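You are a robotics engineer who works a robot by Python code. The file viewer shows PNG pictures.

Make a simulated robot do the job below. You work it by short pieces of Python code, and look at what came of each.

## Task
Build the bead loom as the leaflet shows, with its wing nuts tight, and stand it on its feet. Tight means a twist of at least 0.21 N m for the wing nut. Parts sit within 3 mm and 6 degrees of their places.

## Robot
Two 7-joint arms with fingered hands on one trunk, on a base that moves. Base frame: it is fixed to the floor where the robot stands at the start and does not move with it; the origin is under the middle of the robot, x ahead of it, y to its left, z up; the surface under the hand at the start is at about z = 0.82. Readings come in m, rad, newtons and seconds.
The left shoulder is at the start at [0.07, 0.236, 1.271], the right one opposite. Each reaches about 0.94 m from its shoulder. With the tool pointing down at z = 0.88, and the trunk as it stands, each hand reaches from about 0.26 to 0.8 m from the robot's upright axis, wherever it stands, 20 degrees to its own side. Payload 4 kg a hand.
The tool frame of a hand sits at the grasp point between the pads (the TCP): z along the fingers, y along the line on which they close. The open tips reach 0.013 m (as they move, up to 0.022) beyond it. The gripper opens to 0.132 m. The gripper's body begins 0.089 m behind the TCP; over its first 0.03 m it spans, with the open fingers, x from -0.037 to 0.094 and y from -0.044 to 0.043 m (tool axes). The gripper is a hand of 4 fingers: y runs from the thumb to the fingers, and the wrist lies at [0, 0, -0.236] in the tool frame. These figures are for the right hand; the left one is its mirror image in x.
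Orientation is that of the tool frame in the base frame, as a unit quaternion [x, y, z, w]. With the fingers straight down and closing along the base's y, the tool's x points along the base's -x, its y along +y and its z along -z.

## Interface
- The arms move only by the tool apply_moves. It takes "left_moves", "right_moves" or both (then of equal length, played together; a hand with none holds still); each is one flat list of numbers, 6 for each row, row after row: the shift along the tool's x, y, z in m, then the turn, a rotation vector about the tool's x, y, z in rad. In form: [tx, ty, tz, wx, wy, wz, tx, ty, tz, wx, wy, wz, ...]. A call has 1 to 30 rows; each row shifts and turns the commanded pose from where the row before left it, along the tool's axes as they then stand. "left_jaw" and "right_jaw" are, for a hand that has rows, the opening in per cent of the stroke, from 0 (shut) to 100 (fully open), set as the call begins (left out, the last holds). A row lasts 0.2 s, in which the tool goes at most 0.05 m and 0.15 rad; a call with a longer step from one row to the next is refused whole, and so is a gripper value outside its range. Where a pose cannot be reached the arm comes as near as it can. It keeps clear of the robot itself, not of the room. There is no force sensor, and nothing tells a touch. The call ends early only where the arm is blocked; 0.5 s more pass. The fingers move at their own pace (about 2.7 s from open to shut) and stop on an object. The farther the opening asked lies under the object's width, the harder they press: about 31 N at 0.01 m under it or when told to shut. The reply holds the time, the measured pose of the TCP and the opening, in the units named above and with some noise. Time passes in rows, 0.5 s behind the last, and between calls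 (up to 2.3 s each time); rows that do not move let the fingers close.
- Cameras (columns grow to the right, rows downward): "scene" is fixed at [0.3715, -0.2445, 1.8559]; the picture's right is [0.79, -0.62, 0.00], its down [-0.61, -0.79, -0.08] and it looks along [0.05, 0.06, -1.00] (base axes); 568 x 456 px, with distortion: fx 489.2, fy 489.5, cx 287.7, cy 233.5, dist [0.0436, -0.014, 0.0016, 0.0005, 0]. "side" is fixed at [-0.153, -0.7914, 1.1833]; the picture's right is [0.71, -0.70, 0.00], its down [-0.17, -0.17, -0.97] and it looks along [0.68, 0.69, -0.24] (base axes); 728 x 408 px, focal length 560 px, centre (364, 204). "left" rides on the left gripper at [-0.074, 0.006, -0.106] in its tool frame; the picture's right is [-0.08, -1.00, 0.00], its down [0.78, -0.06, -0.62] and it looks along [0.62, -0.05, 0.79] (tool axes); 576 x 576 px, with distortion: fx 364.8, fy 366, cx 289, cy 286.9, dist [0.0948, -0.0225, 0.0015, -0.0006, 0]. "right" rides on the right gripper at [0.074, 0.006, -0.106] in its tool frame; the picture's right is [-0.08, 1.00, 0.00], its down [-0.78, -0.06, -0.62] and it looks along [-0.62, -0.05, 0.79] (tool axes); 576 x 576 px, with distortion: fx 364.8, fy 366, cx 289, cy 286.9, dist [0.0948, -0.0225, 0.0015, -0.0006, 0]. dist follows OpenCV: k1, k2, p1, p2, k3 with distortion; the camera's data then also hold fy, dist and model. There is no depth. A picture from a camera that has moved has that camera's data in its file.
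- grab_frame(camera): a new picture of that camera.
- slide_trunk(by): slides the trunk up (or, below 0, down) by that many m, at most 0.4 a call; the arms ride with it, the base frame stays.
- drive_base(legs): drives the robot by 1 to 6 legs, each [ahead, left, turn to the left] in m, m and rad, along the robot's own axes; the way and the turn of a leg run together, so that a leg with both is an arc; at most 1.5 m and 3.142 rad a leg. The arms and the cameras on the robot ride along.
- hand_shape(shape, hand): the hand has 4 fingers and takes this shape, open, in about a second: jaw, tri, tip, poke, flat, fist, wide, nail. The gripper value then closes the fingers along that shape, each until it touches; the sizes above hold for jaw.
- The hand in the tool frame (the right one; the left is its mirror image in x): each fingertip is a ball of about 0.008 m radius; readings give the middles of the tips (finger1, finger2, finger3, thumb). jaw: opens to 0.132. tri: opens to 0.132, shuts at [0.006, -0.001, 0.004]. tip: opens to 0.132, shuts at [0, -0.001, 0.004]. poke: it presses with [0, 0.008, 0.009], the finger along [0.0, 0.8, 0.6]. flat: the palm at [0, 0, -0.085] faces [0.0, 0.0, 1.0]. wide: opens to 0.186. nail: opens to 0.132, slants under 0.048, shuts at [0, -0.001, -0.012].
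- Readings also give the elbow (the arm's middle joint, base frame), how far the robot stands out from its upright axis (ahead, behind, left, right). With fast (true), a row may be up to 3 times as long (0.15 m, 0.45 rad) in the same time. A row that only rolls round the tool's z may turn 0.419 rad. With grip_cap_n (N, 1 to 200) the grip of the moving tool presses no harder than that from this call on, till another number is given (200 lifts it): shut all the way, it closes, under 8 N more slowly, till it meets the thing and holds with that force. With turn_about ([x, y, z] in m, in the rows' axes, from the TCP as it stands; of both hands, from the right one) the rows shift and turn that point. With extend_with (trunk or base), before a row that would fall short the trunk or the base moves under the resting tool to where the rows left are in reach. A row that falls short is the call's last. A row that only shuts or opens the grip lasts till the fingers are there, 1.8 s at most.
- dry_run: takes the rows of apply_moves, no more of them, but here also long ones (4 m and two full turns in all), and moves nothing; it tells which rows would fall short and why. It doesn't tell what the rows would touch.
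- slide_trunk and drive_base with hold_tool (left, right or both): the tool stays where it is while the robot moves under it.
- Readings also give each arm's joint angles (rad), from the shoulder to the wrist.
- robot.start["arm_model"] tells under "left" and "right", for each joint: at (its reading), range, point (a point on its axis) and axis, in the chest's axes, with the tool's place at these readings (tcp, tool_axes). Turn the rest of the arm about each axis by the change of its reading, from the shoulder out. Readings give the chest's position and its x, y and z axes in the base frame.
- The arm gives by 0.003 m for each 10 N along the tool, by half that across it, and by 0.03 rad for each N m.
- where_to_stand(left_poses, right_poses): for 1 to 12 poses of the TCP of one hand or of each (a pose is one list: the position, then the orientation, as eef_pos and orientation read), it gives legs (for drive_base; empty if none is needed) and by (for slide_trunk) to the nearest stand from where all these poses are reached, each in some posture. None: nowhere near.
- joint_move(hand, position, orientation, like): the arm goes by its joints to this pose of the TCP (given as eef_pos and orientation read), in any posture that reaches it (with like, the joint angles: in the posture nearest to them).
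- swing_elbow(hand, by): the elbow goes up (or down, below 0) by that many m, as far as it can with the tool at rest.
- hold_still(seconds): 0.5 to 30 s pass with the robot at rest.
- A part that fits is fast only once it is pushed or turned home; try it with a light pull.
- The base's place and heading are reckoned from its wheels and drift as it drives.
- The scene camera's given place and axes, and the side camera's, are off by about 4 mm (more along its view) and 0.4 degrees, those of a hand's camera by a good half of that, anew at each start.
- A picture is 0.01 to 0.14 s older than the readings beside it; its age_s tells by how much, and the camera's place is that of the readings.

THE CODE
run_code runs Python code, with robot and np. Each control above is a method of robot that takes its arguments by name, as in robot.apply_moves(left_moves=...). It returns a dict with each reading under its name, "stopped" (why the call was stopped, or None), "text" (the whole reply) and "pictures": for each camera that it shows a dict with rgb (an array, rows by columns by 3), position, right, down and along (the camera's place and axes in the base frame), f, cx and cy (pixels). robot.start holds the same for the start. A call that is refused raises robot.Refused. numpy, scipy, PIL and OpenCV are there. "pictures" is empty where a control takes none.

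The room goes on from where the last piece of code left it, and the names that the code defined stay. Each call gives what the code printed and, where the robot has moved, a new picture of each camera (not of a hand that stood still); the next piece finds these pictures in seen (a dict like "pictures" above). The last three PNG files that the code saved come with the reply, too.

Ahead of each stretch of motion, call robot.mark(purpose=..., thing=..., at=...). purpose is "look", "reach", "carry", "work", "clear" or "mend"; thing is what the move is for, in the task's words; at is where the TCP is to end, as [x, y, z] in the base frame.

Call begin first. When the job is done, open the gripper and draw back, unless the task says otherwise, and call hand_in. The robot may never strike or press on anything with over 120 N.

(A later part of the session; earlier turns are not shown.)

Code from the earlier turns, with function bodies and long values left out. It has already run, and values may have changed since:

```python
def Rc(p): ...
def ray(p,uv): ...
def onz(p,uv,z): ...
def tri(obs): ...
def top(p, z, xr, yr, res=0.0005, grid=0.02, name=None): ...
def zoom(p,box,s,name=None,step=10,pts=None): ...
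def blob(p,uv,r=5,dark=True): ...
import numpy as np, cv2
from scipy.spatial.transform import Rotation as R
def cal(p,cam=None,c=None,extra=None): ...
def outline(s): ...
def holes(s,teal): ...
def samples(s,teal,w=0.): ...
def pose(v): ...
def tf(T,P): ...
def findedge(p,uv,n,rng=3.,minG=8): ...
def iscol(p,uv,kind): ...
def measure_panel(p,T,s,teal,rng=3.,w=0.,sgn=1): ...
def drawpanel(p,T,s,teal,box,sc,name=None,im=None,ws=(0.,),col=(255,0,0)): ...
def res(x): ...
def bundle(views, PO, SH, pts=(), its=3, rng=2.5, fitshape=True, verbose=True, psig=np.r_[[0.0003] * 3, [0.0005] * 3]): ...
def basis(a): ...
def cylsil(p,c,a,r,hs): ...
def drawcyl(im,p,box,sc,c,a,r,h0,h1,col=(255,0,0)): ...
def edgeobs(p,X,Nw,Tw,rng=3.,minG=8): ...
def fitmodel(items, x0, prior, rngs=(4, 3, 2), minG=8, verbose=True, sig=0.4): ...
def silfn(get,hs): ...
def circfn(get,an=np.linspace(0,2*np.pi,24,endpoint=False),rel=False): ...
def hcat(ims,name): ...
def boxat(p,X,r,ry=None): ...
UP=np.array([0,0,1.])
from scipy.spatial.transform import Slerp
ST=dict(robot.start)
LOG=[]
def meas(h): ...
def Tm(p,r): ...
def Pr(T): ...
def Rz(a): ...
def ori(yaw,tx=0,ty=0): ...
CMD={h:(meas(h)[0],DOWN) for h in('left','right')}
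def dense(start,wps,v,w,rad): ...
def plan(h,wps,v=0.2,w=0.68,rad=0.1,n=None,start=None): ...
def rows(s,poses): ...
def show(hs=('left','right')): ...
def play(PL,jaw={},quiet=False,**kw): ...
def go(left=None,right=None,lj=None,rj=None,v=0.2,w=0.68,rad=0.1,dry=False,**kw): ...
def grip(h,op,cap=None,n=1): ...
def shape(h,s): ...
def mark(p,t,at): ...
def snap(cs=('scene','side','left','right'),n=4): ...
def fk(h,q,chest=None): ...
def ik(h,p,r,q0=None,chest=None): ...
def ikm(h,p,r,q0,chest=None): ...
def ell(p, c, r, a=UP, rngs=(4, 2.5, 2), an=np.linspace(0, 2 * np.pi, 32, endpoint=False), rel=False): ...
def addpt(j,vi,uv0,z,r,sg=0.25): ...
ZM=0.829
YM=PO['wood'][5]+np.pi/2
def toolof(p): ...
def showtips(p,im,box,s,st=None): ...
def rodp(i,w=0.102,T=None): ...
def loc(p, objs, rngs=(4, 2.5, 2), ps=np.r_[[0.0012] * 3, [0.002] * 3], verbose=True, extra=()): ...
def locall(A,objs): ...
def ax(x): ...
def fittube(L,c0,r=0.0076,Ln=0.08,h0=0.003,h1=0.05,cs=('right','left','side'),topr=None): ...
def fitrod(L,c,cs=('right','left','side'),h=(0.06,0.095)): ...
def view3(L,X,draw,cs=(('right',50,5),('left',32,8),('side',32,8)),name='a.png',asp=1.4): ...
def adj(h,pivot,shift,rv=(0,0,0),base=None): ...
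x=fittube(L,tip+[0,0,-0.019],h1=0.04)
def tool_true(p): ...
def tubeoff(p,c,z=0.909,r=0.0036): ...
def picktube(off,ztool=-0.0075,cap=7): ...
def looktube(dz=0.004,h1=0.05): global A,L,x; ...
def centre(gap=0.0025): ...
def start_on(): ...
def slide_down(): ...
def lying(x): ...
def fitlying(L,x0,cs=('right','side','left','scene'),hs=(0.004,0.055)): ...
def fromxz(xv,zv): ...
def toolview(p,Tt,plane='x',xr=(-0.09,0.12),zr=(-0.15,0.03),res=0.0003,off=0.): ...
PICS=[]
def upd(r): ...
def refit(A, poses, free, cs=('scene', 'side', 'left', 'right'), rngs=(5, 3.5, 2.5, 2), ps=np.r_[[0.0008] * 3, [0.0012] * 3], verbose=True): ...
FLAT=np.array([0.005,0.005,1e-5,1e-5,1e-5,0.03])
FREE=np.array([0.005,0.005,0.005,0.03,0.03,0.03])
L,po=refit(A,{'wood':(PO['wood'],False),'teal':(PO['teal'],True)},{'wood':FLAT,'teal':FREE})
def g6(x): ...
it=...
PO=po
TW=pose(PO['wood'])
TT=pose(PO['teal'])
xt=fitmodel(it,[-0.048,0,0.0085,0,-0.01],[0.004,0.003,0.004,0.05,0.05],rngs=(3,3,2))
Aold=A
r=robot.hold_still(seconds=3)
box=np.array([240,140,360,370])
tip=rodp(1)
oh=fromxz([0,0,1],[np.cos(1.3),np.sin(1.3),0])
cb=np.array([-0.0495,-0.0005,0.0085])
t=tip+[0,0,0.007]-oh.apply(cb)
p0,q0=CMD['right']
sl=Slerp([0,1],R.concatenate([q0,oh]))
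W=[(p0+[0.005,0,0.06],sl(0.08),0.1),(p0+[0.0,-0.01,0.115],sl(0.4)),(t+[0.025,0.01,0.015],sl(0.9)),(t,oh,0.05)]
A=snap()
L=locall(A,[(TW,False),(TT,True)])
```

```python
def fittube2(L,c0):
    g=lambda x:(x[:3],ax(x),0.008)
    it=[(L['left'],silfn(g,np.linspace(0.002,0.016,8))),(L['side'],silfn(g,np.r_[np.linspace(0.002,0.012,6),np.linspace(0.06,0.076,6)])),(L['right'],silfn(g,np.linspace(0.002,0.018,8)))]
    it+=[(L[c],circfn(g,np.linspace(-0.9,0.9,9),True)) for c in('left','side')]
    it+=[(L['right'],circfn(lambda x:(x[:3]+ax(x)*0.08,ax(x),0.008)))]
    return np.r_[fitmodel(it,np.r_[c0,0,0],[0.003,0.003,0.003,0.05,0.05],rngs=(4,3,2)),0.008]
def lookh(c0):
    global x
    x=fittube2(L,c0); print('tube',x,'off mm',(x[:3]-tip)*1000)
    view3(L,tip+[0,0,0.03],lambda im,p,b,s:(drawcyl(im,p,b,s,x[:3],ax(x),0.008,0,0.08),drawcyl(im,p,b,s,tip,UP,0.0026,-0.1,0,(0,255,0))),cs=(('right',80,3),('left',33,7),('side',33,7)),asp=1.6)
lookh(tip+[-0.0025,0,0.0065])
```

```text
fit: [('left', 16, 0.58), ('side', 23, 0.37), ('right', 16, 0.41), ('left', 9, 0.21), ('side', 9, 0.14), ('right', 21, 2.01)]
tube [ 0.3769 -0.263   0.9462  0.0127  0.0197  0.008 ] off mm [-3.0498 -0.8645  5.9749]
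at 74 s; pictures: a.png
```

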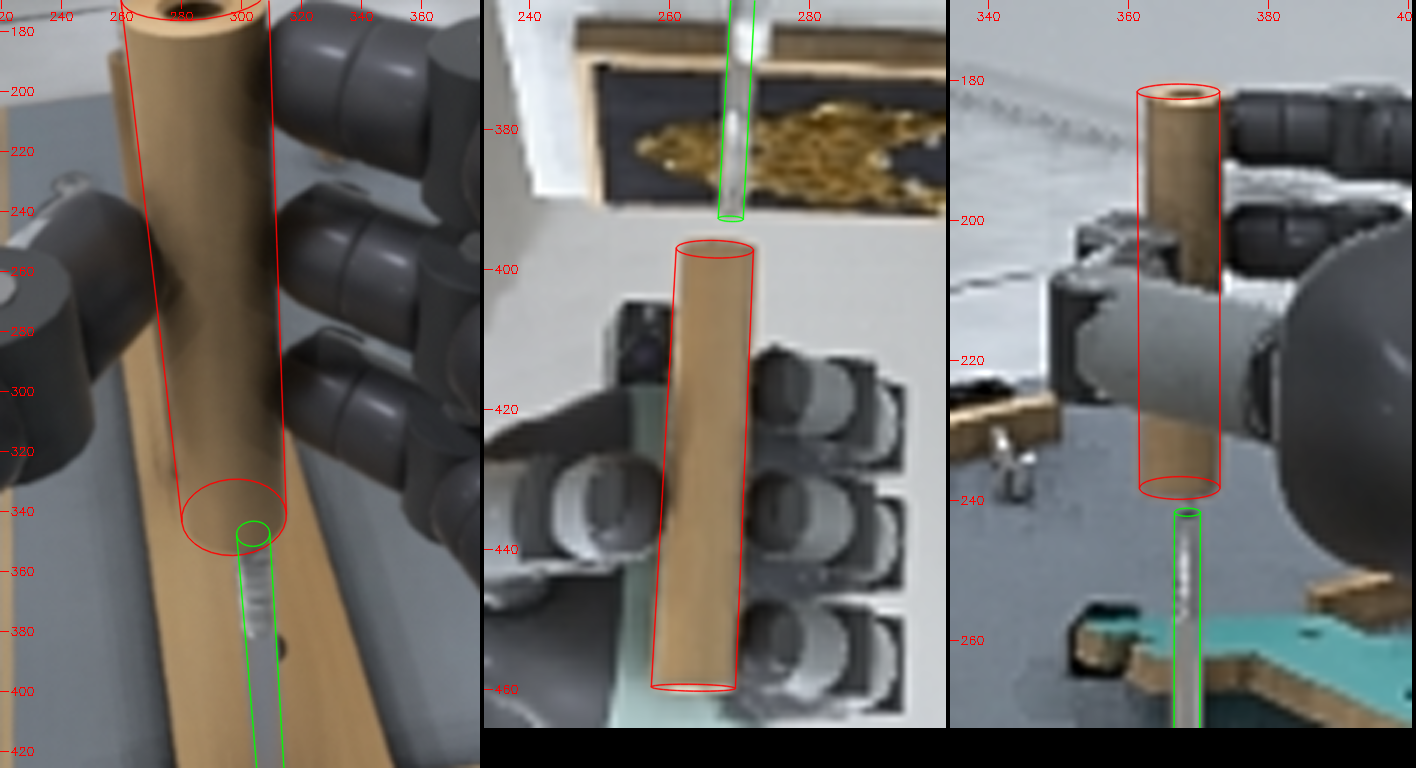

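```python
def fittube2(L,c0):
    g=lambda x:(x[:3],ax(x),x[5])
    it=[(L['left'],silfn(g,np.linspace(0.002,0.016,8))),(L['side'],silfn(g,np.r_[np.linspace(0.002,0.012,6),np.linspace(0.06,0.076,6)])),(L['right'],silfn(g,np.linspace(0.002,0.018,8)))]
    it+=[(L[c],circfn(g,np.linspace(-0.9,0.9,9),True)) for c in('left','side')]
    it+=[(L['right'],circfn(lambda x:(x[:3]+ax(x)*x[6],ax(x),x[5])))]
    return fitmodel(it,np.r_[c0,0,0,0.0075,0.079],[0.003,0.003,0.003,0.05,0.05,0.0003,0.001],rngs=(4,3,2))
lookh(tip+[-0.003,-0.001,0.006])
centre(0.003)
A=snap(); L=locall(A,[(TW,False),(TT,True)]); lookh(tip+[0,0,0.003])
```

```text
fit: [('left', 16, 0.6), ('side', 24, 0.16), ('right', 16, 0.08), ('left', 9, 0.23), ('side', 9, 0.24), ('right', 24, 0.11)]
tube [ 0.377  -0.2626  0.9461 -0.0004 -0.0203  0.0078  0.0798] off mm [-2.8729 -0.463   5.8702]
t 74.7 rows 3
right pos [ 0.3803 -0.2702  0.9944] err mm [-0.7 -1.2  0.4] rot err mrad [ 5.6  2.6 -1.1] open 0.0097 j [ 1.4   1.61 -2.3   1.94  0.34  1.02  2.55]
 loc left 343 med 0.10 [-0.2  0.8 -1.5 -0.6 -1.3  2.1]
 loc right 73 med 0.08 [ 1.5  1.1  0.3 -1.3  0.5 -0.8]
  fit: [('left', 16, 0.67), ('side', 24, 0.11), ('right', 14, 0.12), ('left', 9, 0.19), ('side', 9, 0.19), ('right', 13, 1.01)]
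tube [ 0.3798 -0.2631  0.9442 -0.0007 -0.0085  0.0077  0.0783] off mm [-0.0829 -0.9528  3.959 ]
at 75 s; pictures: scene, right, side, a.png
```

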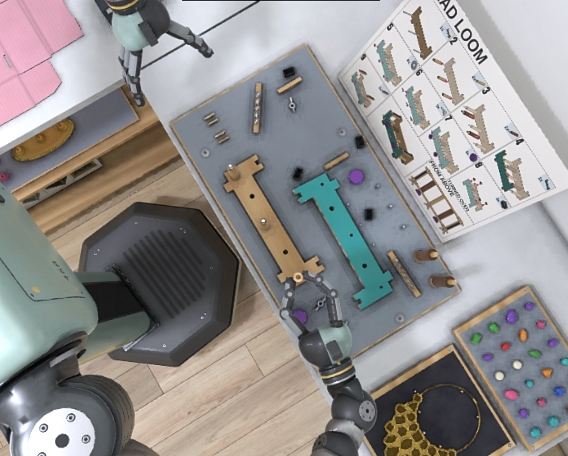

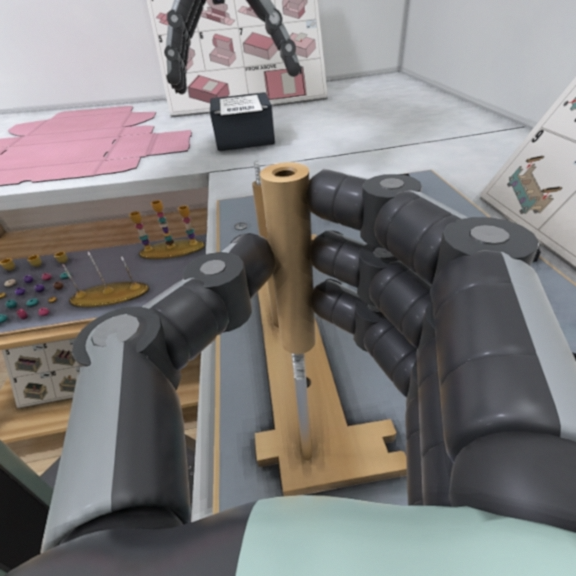

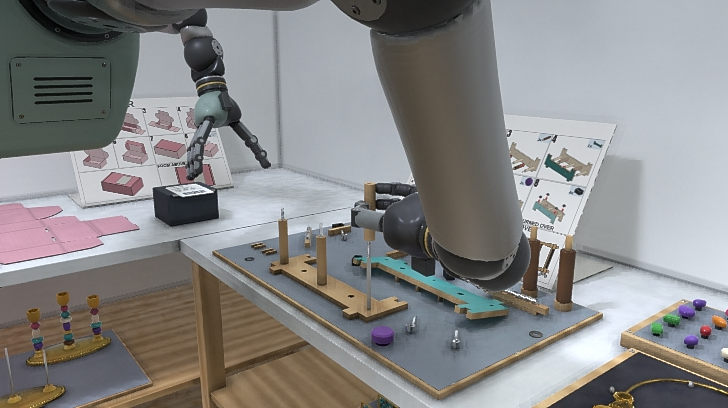

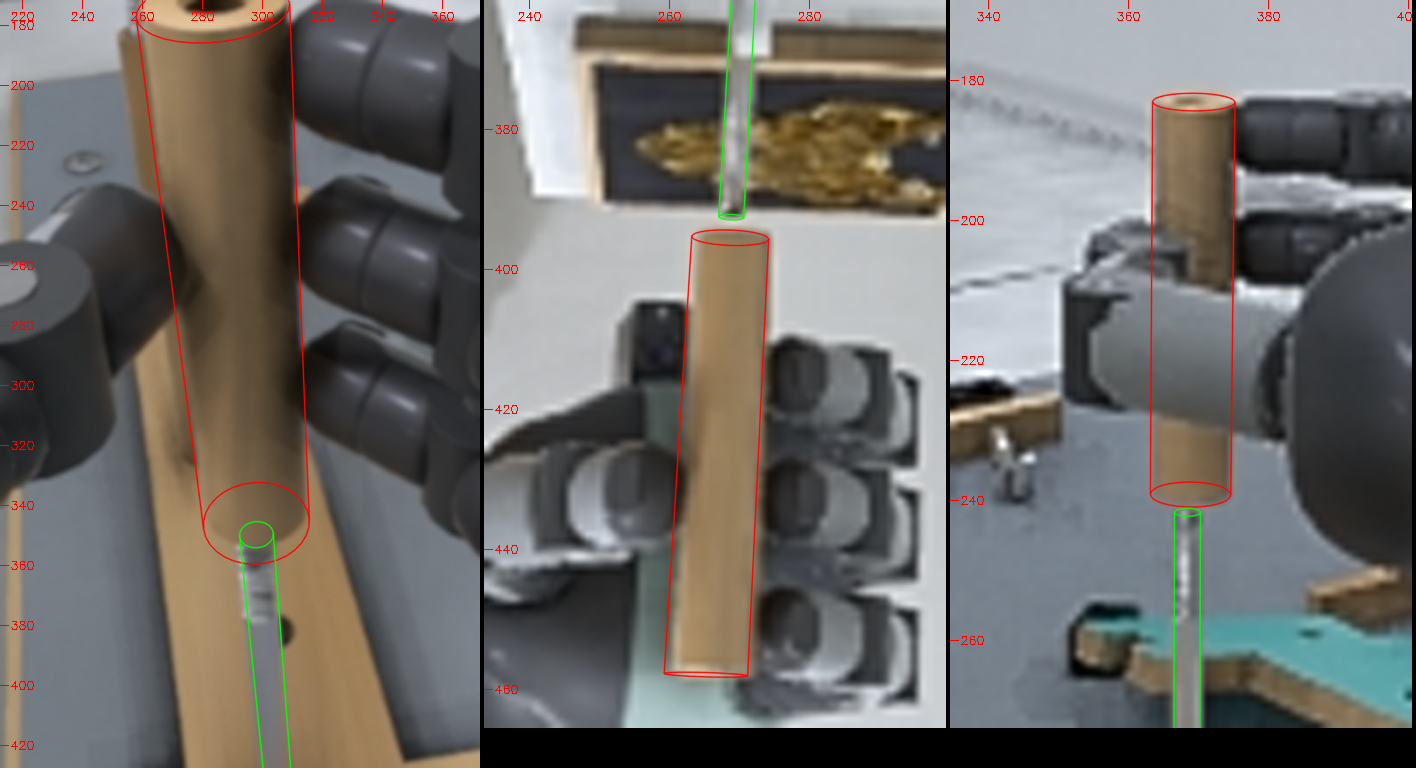

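```python
start_on()
A=snap(); L=locall(A,[(TW,False),(TT,True)]); lookh(tip+[0,0,-0.02]); print(ST['right_opening'])
```

```text
t 76.8 rows 8
right pos [ 0.3809 -0.2675  0.9697] err mm [-0.2  0.6 -0.3] rot err mrad [ 3.6  2.9 -3.1] open 0.0098 j [ 1.34  1.53 -2.34  1.88  0.48  1.02  2.59]
 loc left 341 med 0.10 [-0.1  1.  -1.6 -0.2 -1.4  1.7]
 loc right 101 med 0.08 [ 1.   2.  -1.6 -0.8  0.6  0.8]
  fit: [('left', 16, 0.57), ('side', 23, 0.17), ('right', 16, 0.06), ('left', 9, 0.21), ('side', 9, 0.11), ('right', 24, 0.09)]
tube [ 0.38   -0.2618  0.9198  0.025   0.0053  0.0078  0.0796] off mm [  0.0498   0.2993 -20.4615]
0.0098
at 77 s; pictures: scene, right, side, a.png
```

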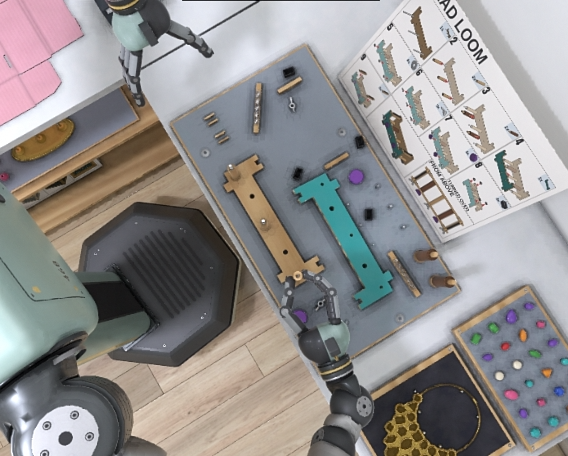

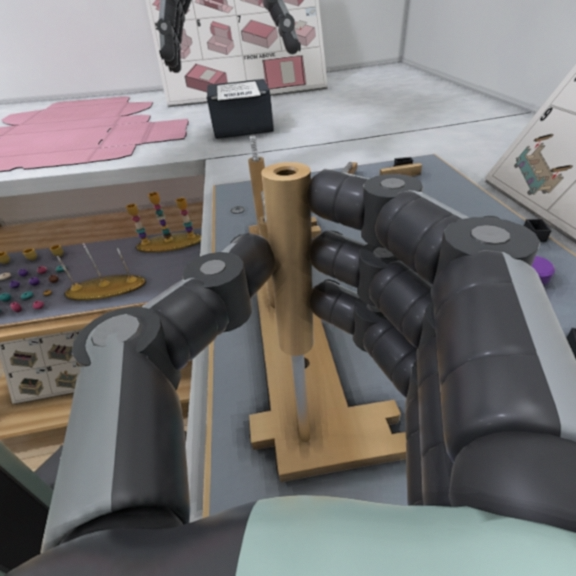

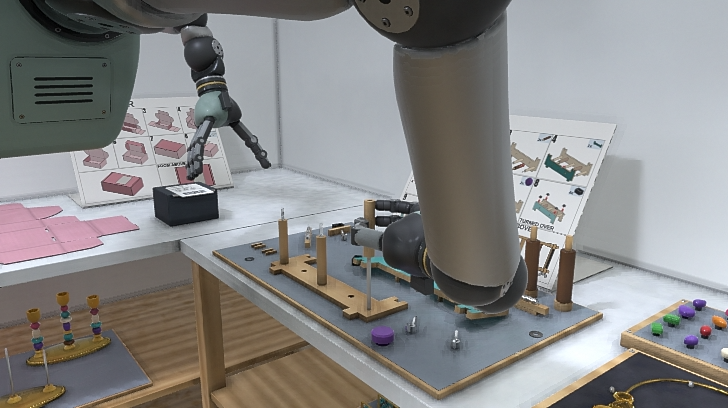

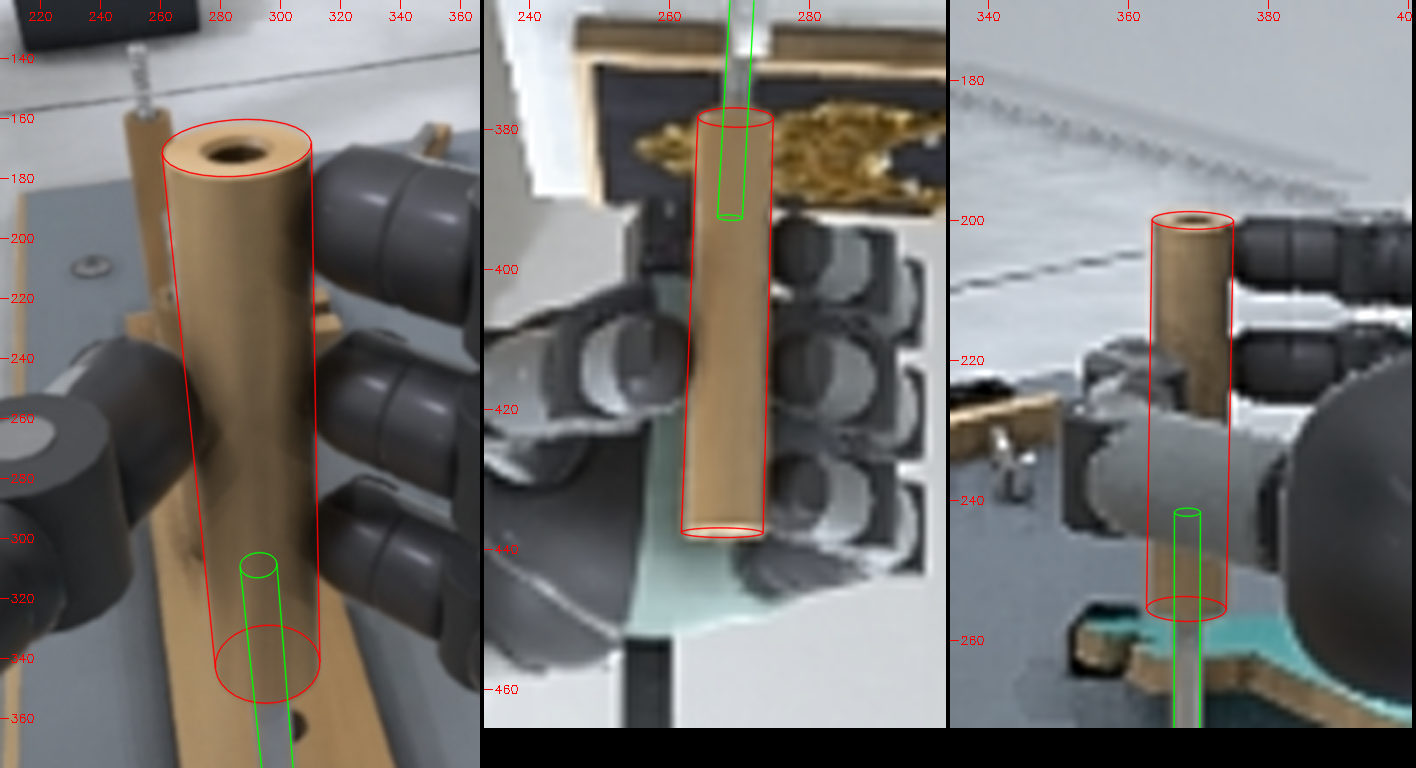

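```python
p1,q1=CMD['right']
go(right=[(p1+[-0.0008,-0.0004,-0.02],q1),(p1+[-0.0008,-0.0004,-0.048],q1)],v=0.06)
mark('clear','spacer',p1+q1.apply([0,0,-0.05]))
grip('right',0.034)
p1=CMD['right'][0]; orl=ori(YM-0.75); sl=Slerp([0,1],R.concatenate([q1,orl]))
RLp=np.array([[0.6104,-0.3882],[0.6031,-0.4478]])
W=[(p1+q1.apply([0.005,0,-0.04]),q1,0.12),(np.array([0.43,-0.35,0.99]),sl(0.35)),(np.array([0.55,-0.41,1.02]),orl)]
go(right=W,dry=True)
A=snap(('side','left'))
```

```text
t 79.0 rows 6
right pos [ 0.3774 -0.2687  0.9207] err mm [-2.9 -0.2 -1.3] rot err mrad [2.2 0.1 0. ] open 0.0098 j [ 1.04  1.39 -2.19  1.73  0.7   1.02  2.65]
t 80.6 rows 1
right pos [ 0.3777 -0.268   0.9208] err mm [-2.6  0.5 -1.2] rot err mrad [ 2.5  2.  -2. ] open 0.0341 j [ 1.04  1.39 -2.19  1.73  0.7   1.02  2.65]
[[ 0.0231  0.0251  0.0051]
 [-0.0001  0.0239  0.0049]
 [-0.0231  0.0243  0.0055]
 [ 0.     -0.0264  0.0042]]
16 every row is in reach
right fingertips at the last pose, as now bent (base frame): [[0.554, -0.376, 1.014], [0.568, -0.394, 1.014], [0.583, -0.411, 1.014], [0.53, -0.427, 1.015]]
at 81 s; pictures: scene, right, side
```

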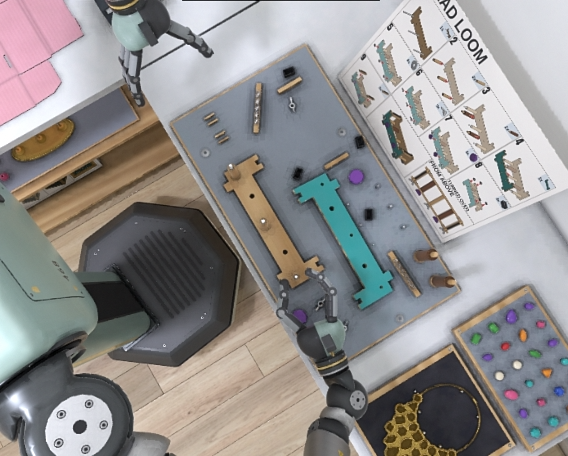

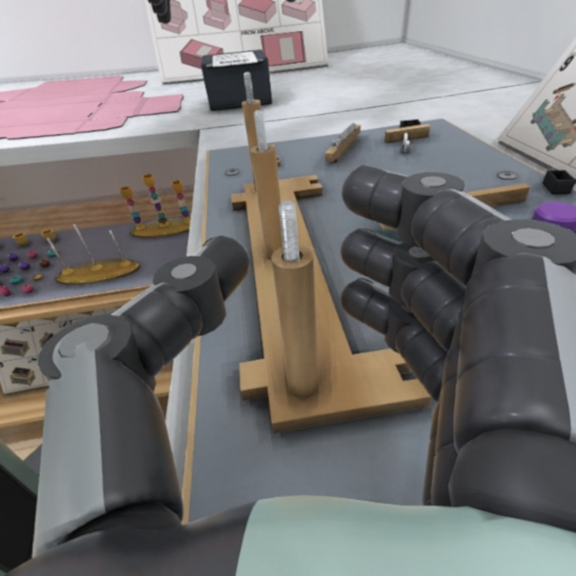

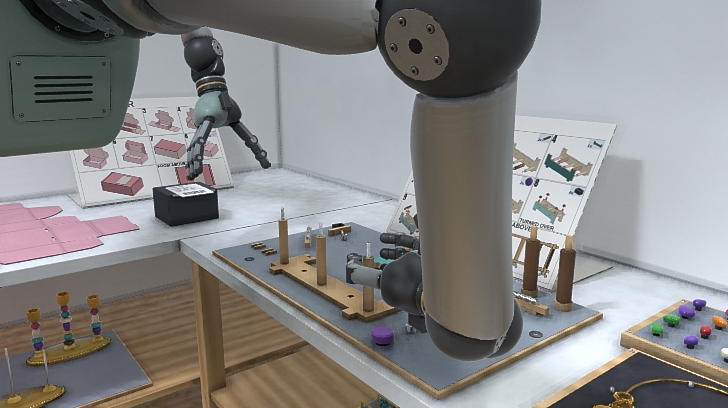

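```python
g=np.r_[RLp[0],0.908]
mark('reach','roller',g)
go(right=W)
shape('right','tip')
go(right=[(g+[-0.01,-0.004,0.085],orl,0.04),(g+[0,0,0.045],orl,0.04)],rj=0.034)
print(np.array(ST['right_fingertips']))
A=snap()
def rollerfit(L,c,cs=('right','side')):
    it=[(L[k],silfn(lambda x:([x[0],x[1],ZM],UP,x[2]),np.linspace(0.02,0.075,12))) for k in cs]
    it+=[(L['right'],circfn(lambda x:([x[0],x[1],x[3]],UP,x[4]),np.linspace(np.pi-1.4,np.pi+1.4,11),True))]
    return fitmodel(it,[c[0],c[1],0.0105,0.940,0.0045],[0.003,0.003,0.0005,0.002,0.0005],rngs=(4,3,2))
L=locall(A,[(TW,False),(TT,True)])
x=rollerfit(L,RLp[0]); print(x); Tt=tool_true(L['right']); print(tf(np.linalg.inv(Tt),[x[0],x[1],0.917]))
view3(L,[x[0],x[1],0.9],lambda im,p,b,s:(drawcyl(im,p,b,s,[x[0],x[1],ZM],UP,x[2],0.01,0.089),drawcyl(im,p,b,s,[x[0],x[1],ZM],UP,x[4],0.089,x[3]-ZM)),cs=(('right',70,4),('side',40,7)),asp=1.4)
```

```text
t 84.3 rows 16
right pos [ 0.5488 -0.4085  1.0211] err mm [-1.2  1.5  1.1] rot err mrad [ 2.8 -3.5  4.1] open 0.0342 j [ 2.1   0.94 -2.19  1.57 -1.39  0.3   1.43]
None 0.1321 [[ 0.0228  0.1009 -0.0099]
 [-0.0003  0.0733  0.006 ]
 [-0.0226  0.0917 -0.0037]
 [-0.0001 -0.0726  0.0046]]
t 89.1 rows 14
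right pos [ 0.6102 -0.3878  0.9524] err mm [-0.2  0.4 -0.6] rot err mrad [ 4.5  0.1 -0.4] open 0.0355 j [ 1.91  0.74 -2.22  1.31 -1.23  0.35  1.41]
[[ 0.0226  0.1034 -0.0115]
 [-0.0001  0.0247  0.0045]
 [-0.0227  0.101  -0.011 ]
 [ 0.0003 -0.0278  0.0031]]
 loc left 341 med 0.14 [-0.9  0.7  0.5  0.6  1.1 -1.9]
 loc right 31 med 0.13 [ 0.3  0.2  0.4 -0.1  0.4 -0.1]
  fit: [('right', 22, 0.22), ('side', 24, 0.12), ('right', 11, 0.18)]
[ 0.6102 -0.388   0.0108  0.9401  0.0046]
[-0.0002  0.0004  0.0358]
at 89 s; pictures: scene, right, side, a.png
```

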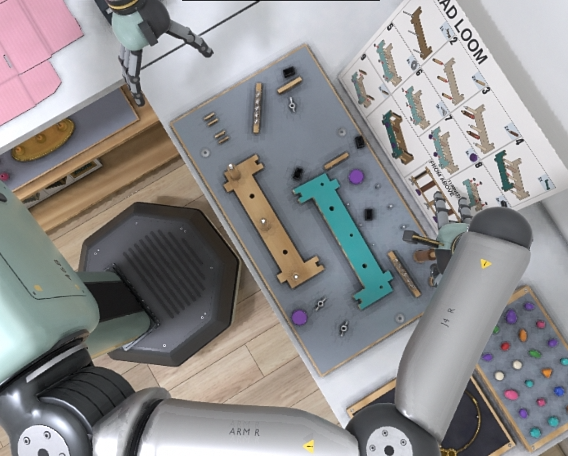

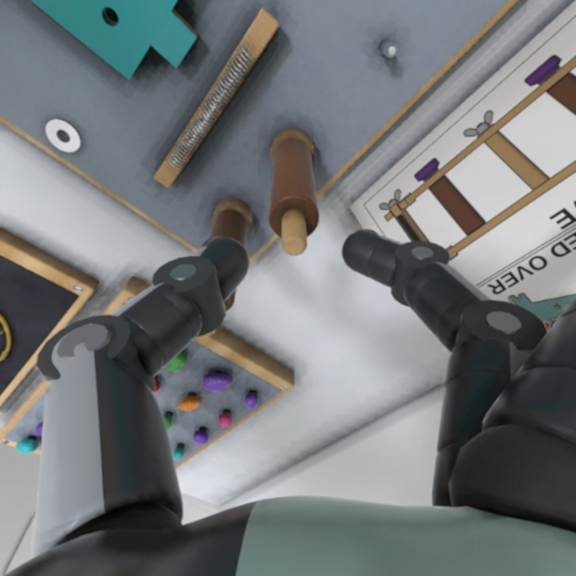

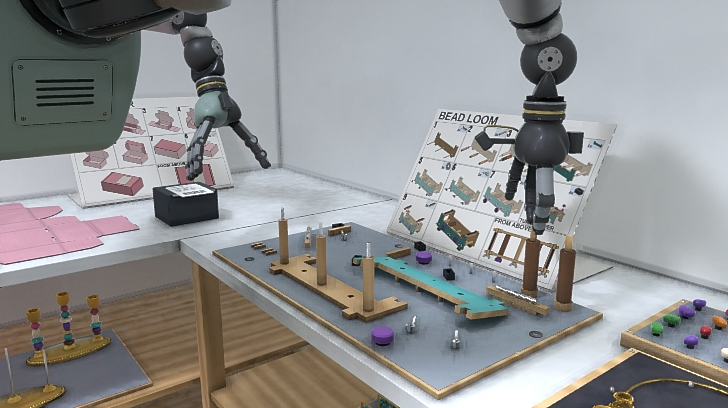

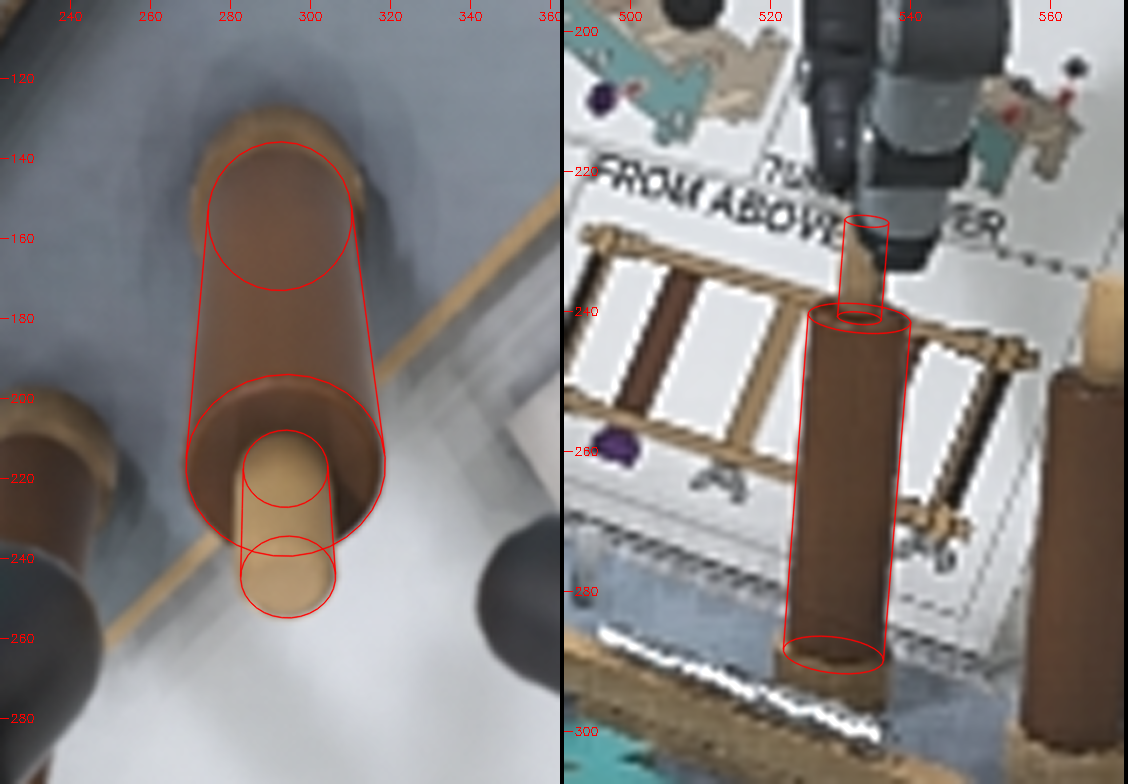

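```python
def pickroller(x,yaw):
    p0,q0=CMD['right']; Tt=tool_true(L['right']); q1=ori(yaw)
    g=np.r_[np.array(x[:2])+(p0-Tt[:3,3])[:2]*0.7,0.905]
    go(right=[(g+[0,0,0.012],q1,0.08),(g,q1,0.04)])
    grip('right',0,cap=4.5,n=1)
    go(right=[(g+[0,0,0.025],q1)],v=0.04); print(np.array(ST['right_fingertips']))
    return g,q1
g,q1=pickroller(x,-0.65)
A=snap(('right','side')); A9=A
hcat([zoom(PICS[-2][1]['right'],np.array([230,130,360,330]),4,None,20),zoom(A['right'],np.array([230,130,360,330]),4,None,20),zoom(A['side'],np.array([500,170,570,310]),6,None,20)],'a.png')
```

```text
t 90.6 rows 5
right pos [ 0.6104 -0.3867  0.905 ] err mm [-0.2  1.3  0. ] rot err mrad [ 1.3  3.8 -3.6] open 0.0355 j [ 1.78  0.74 -2.18  1.27 -1.17  0.28  1.2 ]
t 91.9 rows 1
right pos [ 0.6103 -0.387   0.9053] err mm [-0.3  1.   0.3] rot err mrad [ 2.5  1.3 -3.6] open 0.0189 j [ 1.78  0.74 -2.18  1.27 -1.17  0.29  1.2 ]
[[ 0.0225  0.0981 -0.0088]
 [ 0.0004  0.0179  0.005 ]
 [-0.023   0.0952 -0.006 ]
 [ 0.0003 -0.0184  0.0036]]
t 93.4 rows 5
right pos [ 0.6088 -0.3866  0.9302] err mm [-1.8  1.4  0.2] rot err mrad [ 1.9 -0.6 -3.6] open 0.0195 j [ 1.83  0.75 -2.16  1.29 -1.22  0.3   1.19]
[[ 0.022   0.0873 -0.0013]
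 [ 0.0004  0.0179  0.005 ]
 [-0.0229  0.0857 -0.0001]
 [ 0.0003 -0.0184  0.0036]]
Traceback (most recent call last):
  File "code45", line 11, in <module>
    hcat([zoom(PICS[-2][1]['right'],np.array([230,130,360,330]),4,None,20),zoom(A['right'],np.array([230,130,360,330]),4,None,20),zoom(A['side'],np.array([500,170,570,310]),6,None,20)],'a.png')
               ~~~~^^^^
IndexError: list index out of range
at 93 s; pictures: scene, right, side
```

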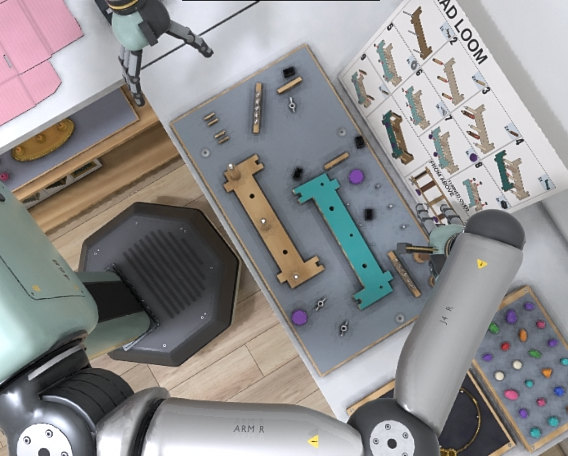

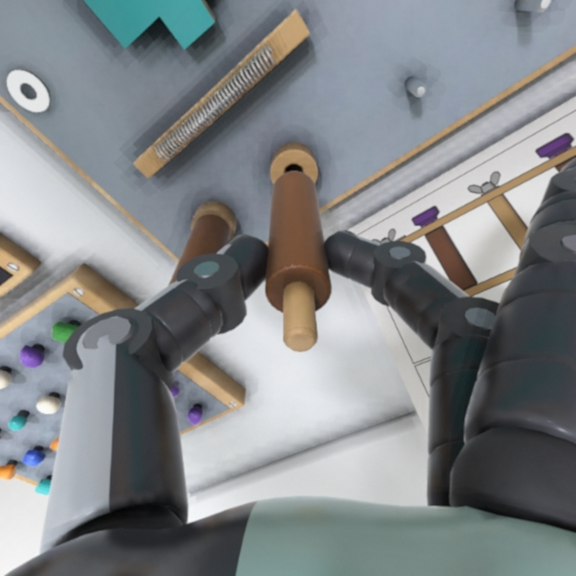

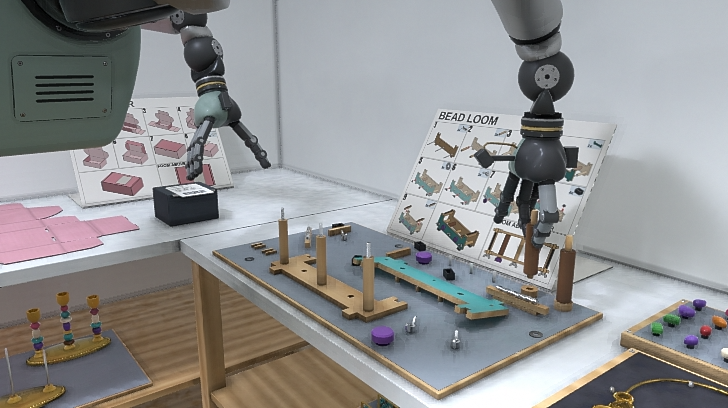

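```python
# roller model: x = bottom shoulder centre (3), tilt (2); body 78 mm, r 10.8; pin below r 5 x 8; axle above r 5 x 23
def fitroller(L,c0,cs=('right','side','left'),tilt=(0,0),rngs=(5,3,2)):
    g=lambda x:(x[:3],ax(x),x[5]); it=[]
    for c in cs:
        it.append((L[c],silfn(g,np.linspace(0.003,0.045,14))))
        it.append((L[c],circfn(g,np.linspace(-1.0,1.0,9) if c=='right' else np.r_[-1.2,-1,-0.8,0.8,1,1.2],True)))
    it.append((L['right'],circfn(lambda x:(x[:3]+ax(x)*0.078,ax(x),x[5]),np.r_[np.linspace(1.3,2.3,6),-np.linspace(1.3,2.3,6)],True)))
    it.append((L['right'],silfn(lambda x:(x[:3],ax(x),0.005),np.linspace(0.088,0.098,5))))
    return fitmodel(it,np.r_[c0,tilt,0.0108],[0.003,0.003,0.002,0.05,0.05,0.0003],rngs=rngs)
def drawroller(im,p,b,s,x):
    drawcyl(im,p,b,s,x[:3],ax(x),x[5],0,0.078); drawcyl(im,p,b,s,x[:3],ax(x),0.005,0.078,0.101); drawcyl(im,p,b,s,x[:3],ax(x),0.005,-0.008,0)
L=A; Tt=tool_true(L['right']); x=fitroller(L,tf(Tt,[0,0,0.066]),('right','side'),(0,0.02)); print(x)
Ti=np.linalg.inv(Tt); rb=tf(Ti,x[:3]); ra=Ti[:3,:3]@ax(x); print(rb,ra)
view3(L,x[:3]+[0,0,0.05],lambda im,p,b,s:drawroller(im,p,b,s,x),cs=(('right',75,4),('side',35,8)),asp=1.5)
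```

```text
fit: [('right', 28, 0.21), ('right', 9, 0.35), ('side', 28, 0.14), ('side', 6, 0.33), ('right', 12, 0.18), ('right', 10, 0.48)]
[ 0.6099 -0.3878  0.8665  0.0027  0.0129  0.0107]
[-0.0013  0.0003  0.0634] [ 0.0074  0.0115 -0.9999]
at 93 s; pictures: a.png
```

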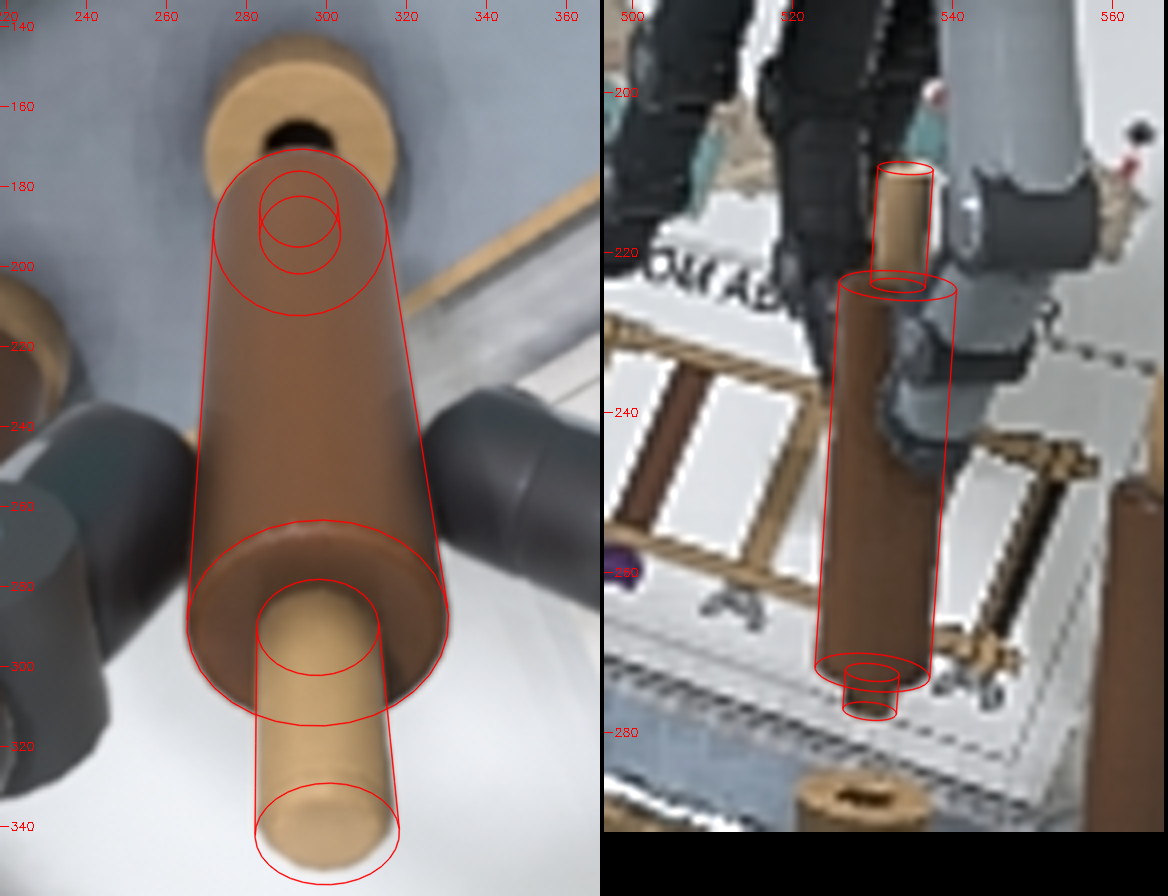

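```python
def holep(i): return tf(TW,[i*0.068,0.026,0])
def carryroller(i,yaw):
    global tip
    tip=holep(i); q=ori(yaw); a=q.apply(ra); q=R.from_rotvec(np.cross(a,UP))*q
    t=tip+[0,0,0.008+0.005]-q.apply(rb); p0,q0=CMD['right']
    mark('carry','roller',t-[0,0,0.013])
    go(right=[(p0+[-0.01,0.003,0.04],q0,0.12),(t+0.07*TW[:3,1]+[0,0,0.058],q),(t+0.008*TW[:3,1]+[0,0,0.05],q,0.15),(t+[0,0,0.015],q,0.1),(t,q,0.05)],v=0.17)
def lookroller(dz,cs=('right','side')):
    global A,L,x
    A=snap(); L=locall(A,[(TW,False),(TT,True)]); x=fitroller(L,tip+[0,0,dz],cs); print('roller',x,'off mm',(x[:3]-tip)*1000)
    view3(L,tip+[0,0,0.02],lambda im,p,b,s:(drawroller(im,p,b,s,x),drawcyl(im,p,b,s,tip,UP,0.005,0,0.0001,(0,255,0))))
carryroller(-1,YM-0.75); lookroller(0.013)
```

```text
t 97.5 rows 18
right pos [ 0.4094 -0.0729  0.9133] err mm [-0.3  1.7 -1.3] rot err mrad [-2.3  3.5 -4.9] open 0.0001 j [ 1.82  0.38 -2.    2.11 -1.16  0.03  2.55]
 loc left 222 med 0.16 [-0.8  0.3 -1.1  1.6  1.9  0.5]
 loc right 228 med 0.11 [-1.2  1.   0.7 -0.3 -0.1 -1.1]
  fit: [('right', 5, 1.6), ('right', 5, 1.38), ('side', 23, 0.45), ('side', 4, 0.18), ('right', 7, 0.67), ('right', 4, 0.27)]
roller [ 0.4084 -0.0768  0.8525  0.073  -0.014   0.011 ] off mm [-2.7034 -2.2713 14.2144]
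at 97 s; pictures: scene, right, side, a.png
```

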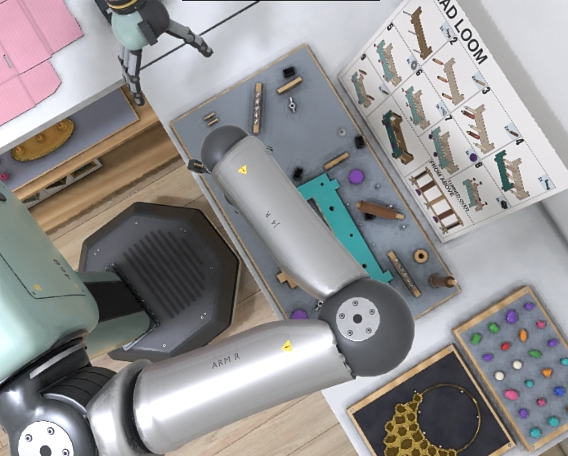

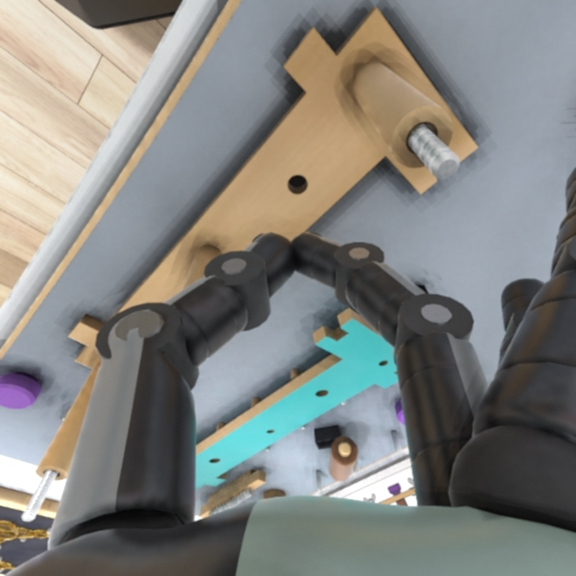

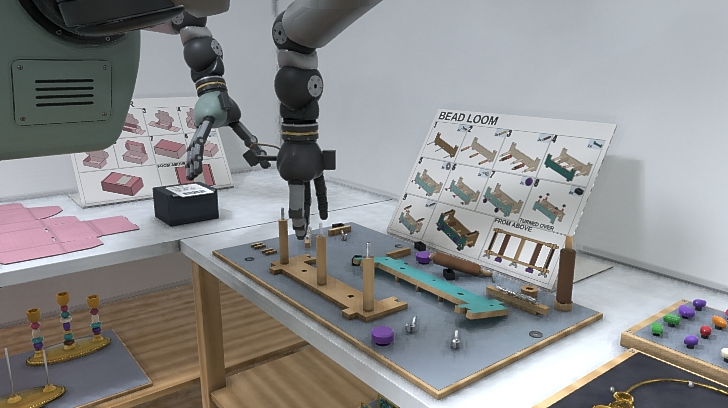

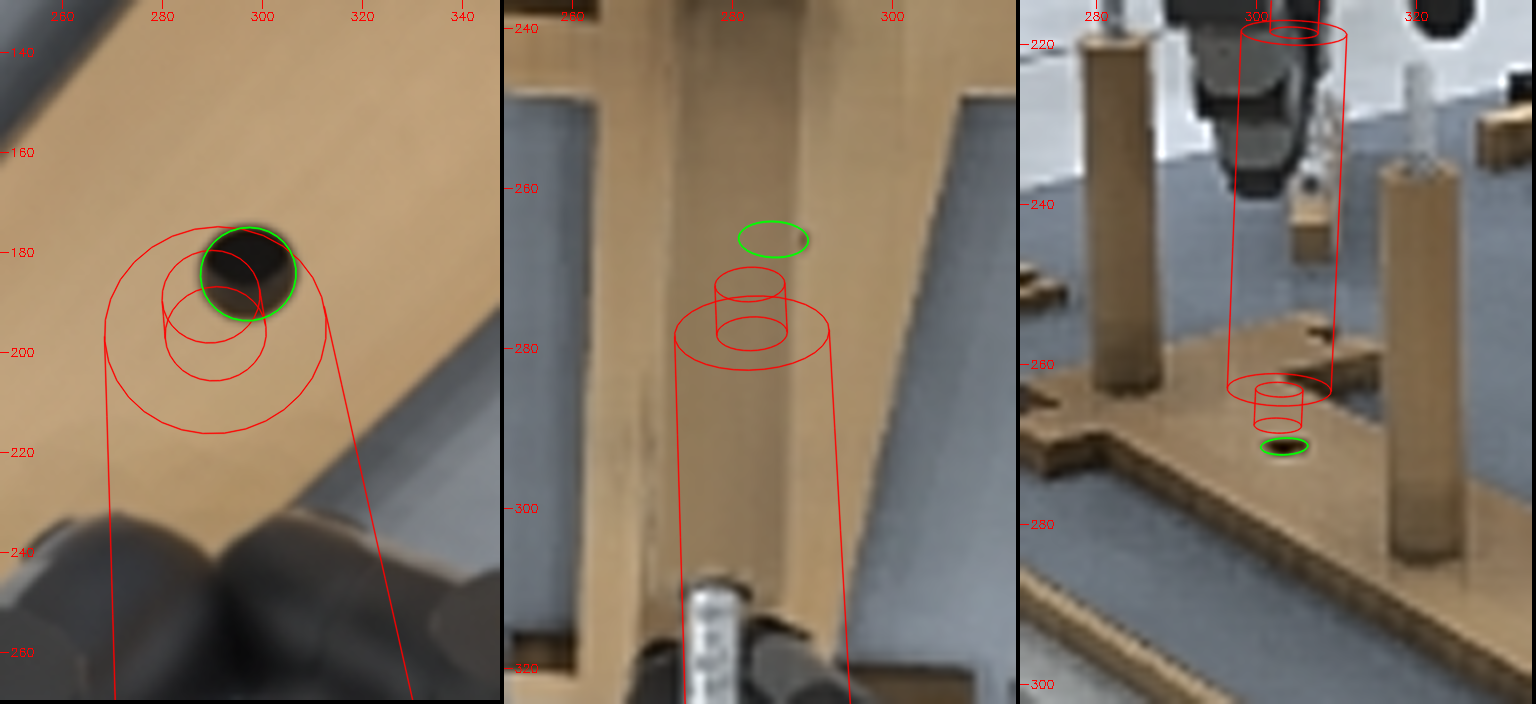

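```python
for l in LOG[-6:]: print(l['t'],l['right_opening'],np.array(l['right_fingertips'])[[1,3]].ravel(),np.array(l['right_fingertips'])[[0,2]].ravel())
A=snap(n=8)
L,po=refit(A,{'wood':(PO['wood'],False),'teal':(PO['teal'],True)},{'wood':FLAT,'teal':FREE})
zoom(L['side'],(400,225,540,320),9,'a.png',10)
top(L['scene'],0.845,(0.46,0.69),(-0.48,-0.08),0.0003,0.02,'b.png')
hcat([zoom(L['right'],(290,390,420,500),6,None,10),zoom(L['left'],(370,290,460,390),7,None,10)],'c.png')
```

```text
85.2 0.1321 [-0.0003  0.0733  0.006  -0.0001 -0.0726  0.0046] [ 0.0228  0.1009 -0.0099 -0.0226  0.0917 -0.0037]
89.1 0.0355 [-0.0001  0.0247  0.0045  0.0003 -0.0278  0.0031] [ 0.0226  0.1034 -0.0115 -0.0227  0.101  -0.011 ]
90.6 0.0355 [-0.0001  0.0247  0.0045  0.0003 -0.0278  0.0031] [ 0.0226  0.1034 -0.0115 -0.0227  0.101  -0.011 ]
91.9 0.0189 [ 0.0004  0.0179  0.005   0.0003 -0.0184  0.0036] [ 0.0225  0.0981 -0.0088 -0.023   0.0952 -0.006 ]
93.4 0.0195 [ 0.0004  0.0179  0.005   0.0003 -0.0184  0.0036] [ 0.022   0.0873 -0.0013 -0.0229  0.0857 -0.0001]
97.5 0.0001 [-0.0007  0.006   0.0063  0.     -0.0081  0.0048] [ 0.0229  0.089  -0.0023 -0.0234  0.0859 -0.0003]
  [('scene', 'wood', 8, 0.08), ('scene', 'teal', 112, 0.05), ('side', 'wood', 150, 0.07), ('side', 'teal', 174, 0.13), ('left', 'wood', 130, 0.13), ('left', 'teal', 93, 0.12), ('right', 'wood', 71, 0.08), ('right', 'teal', 159, 0.08)]
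   wood [ 0.3769 -0.1385  0.8382  0.0001  0.0001 -1.6978] moved [-0.1  0.3  0.   0.  -0.  -4.5]
   teal [ 0.5407 -0.2688  0.841   0.1823  0.0056  1.4199] moved [-0.   0.  -0.   2.3 -0.3 -0.1]
at 97 s; pictures: a.png, b.png, c.png
```

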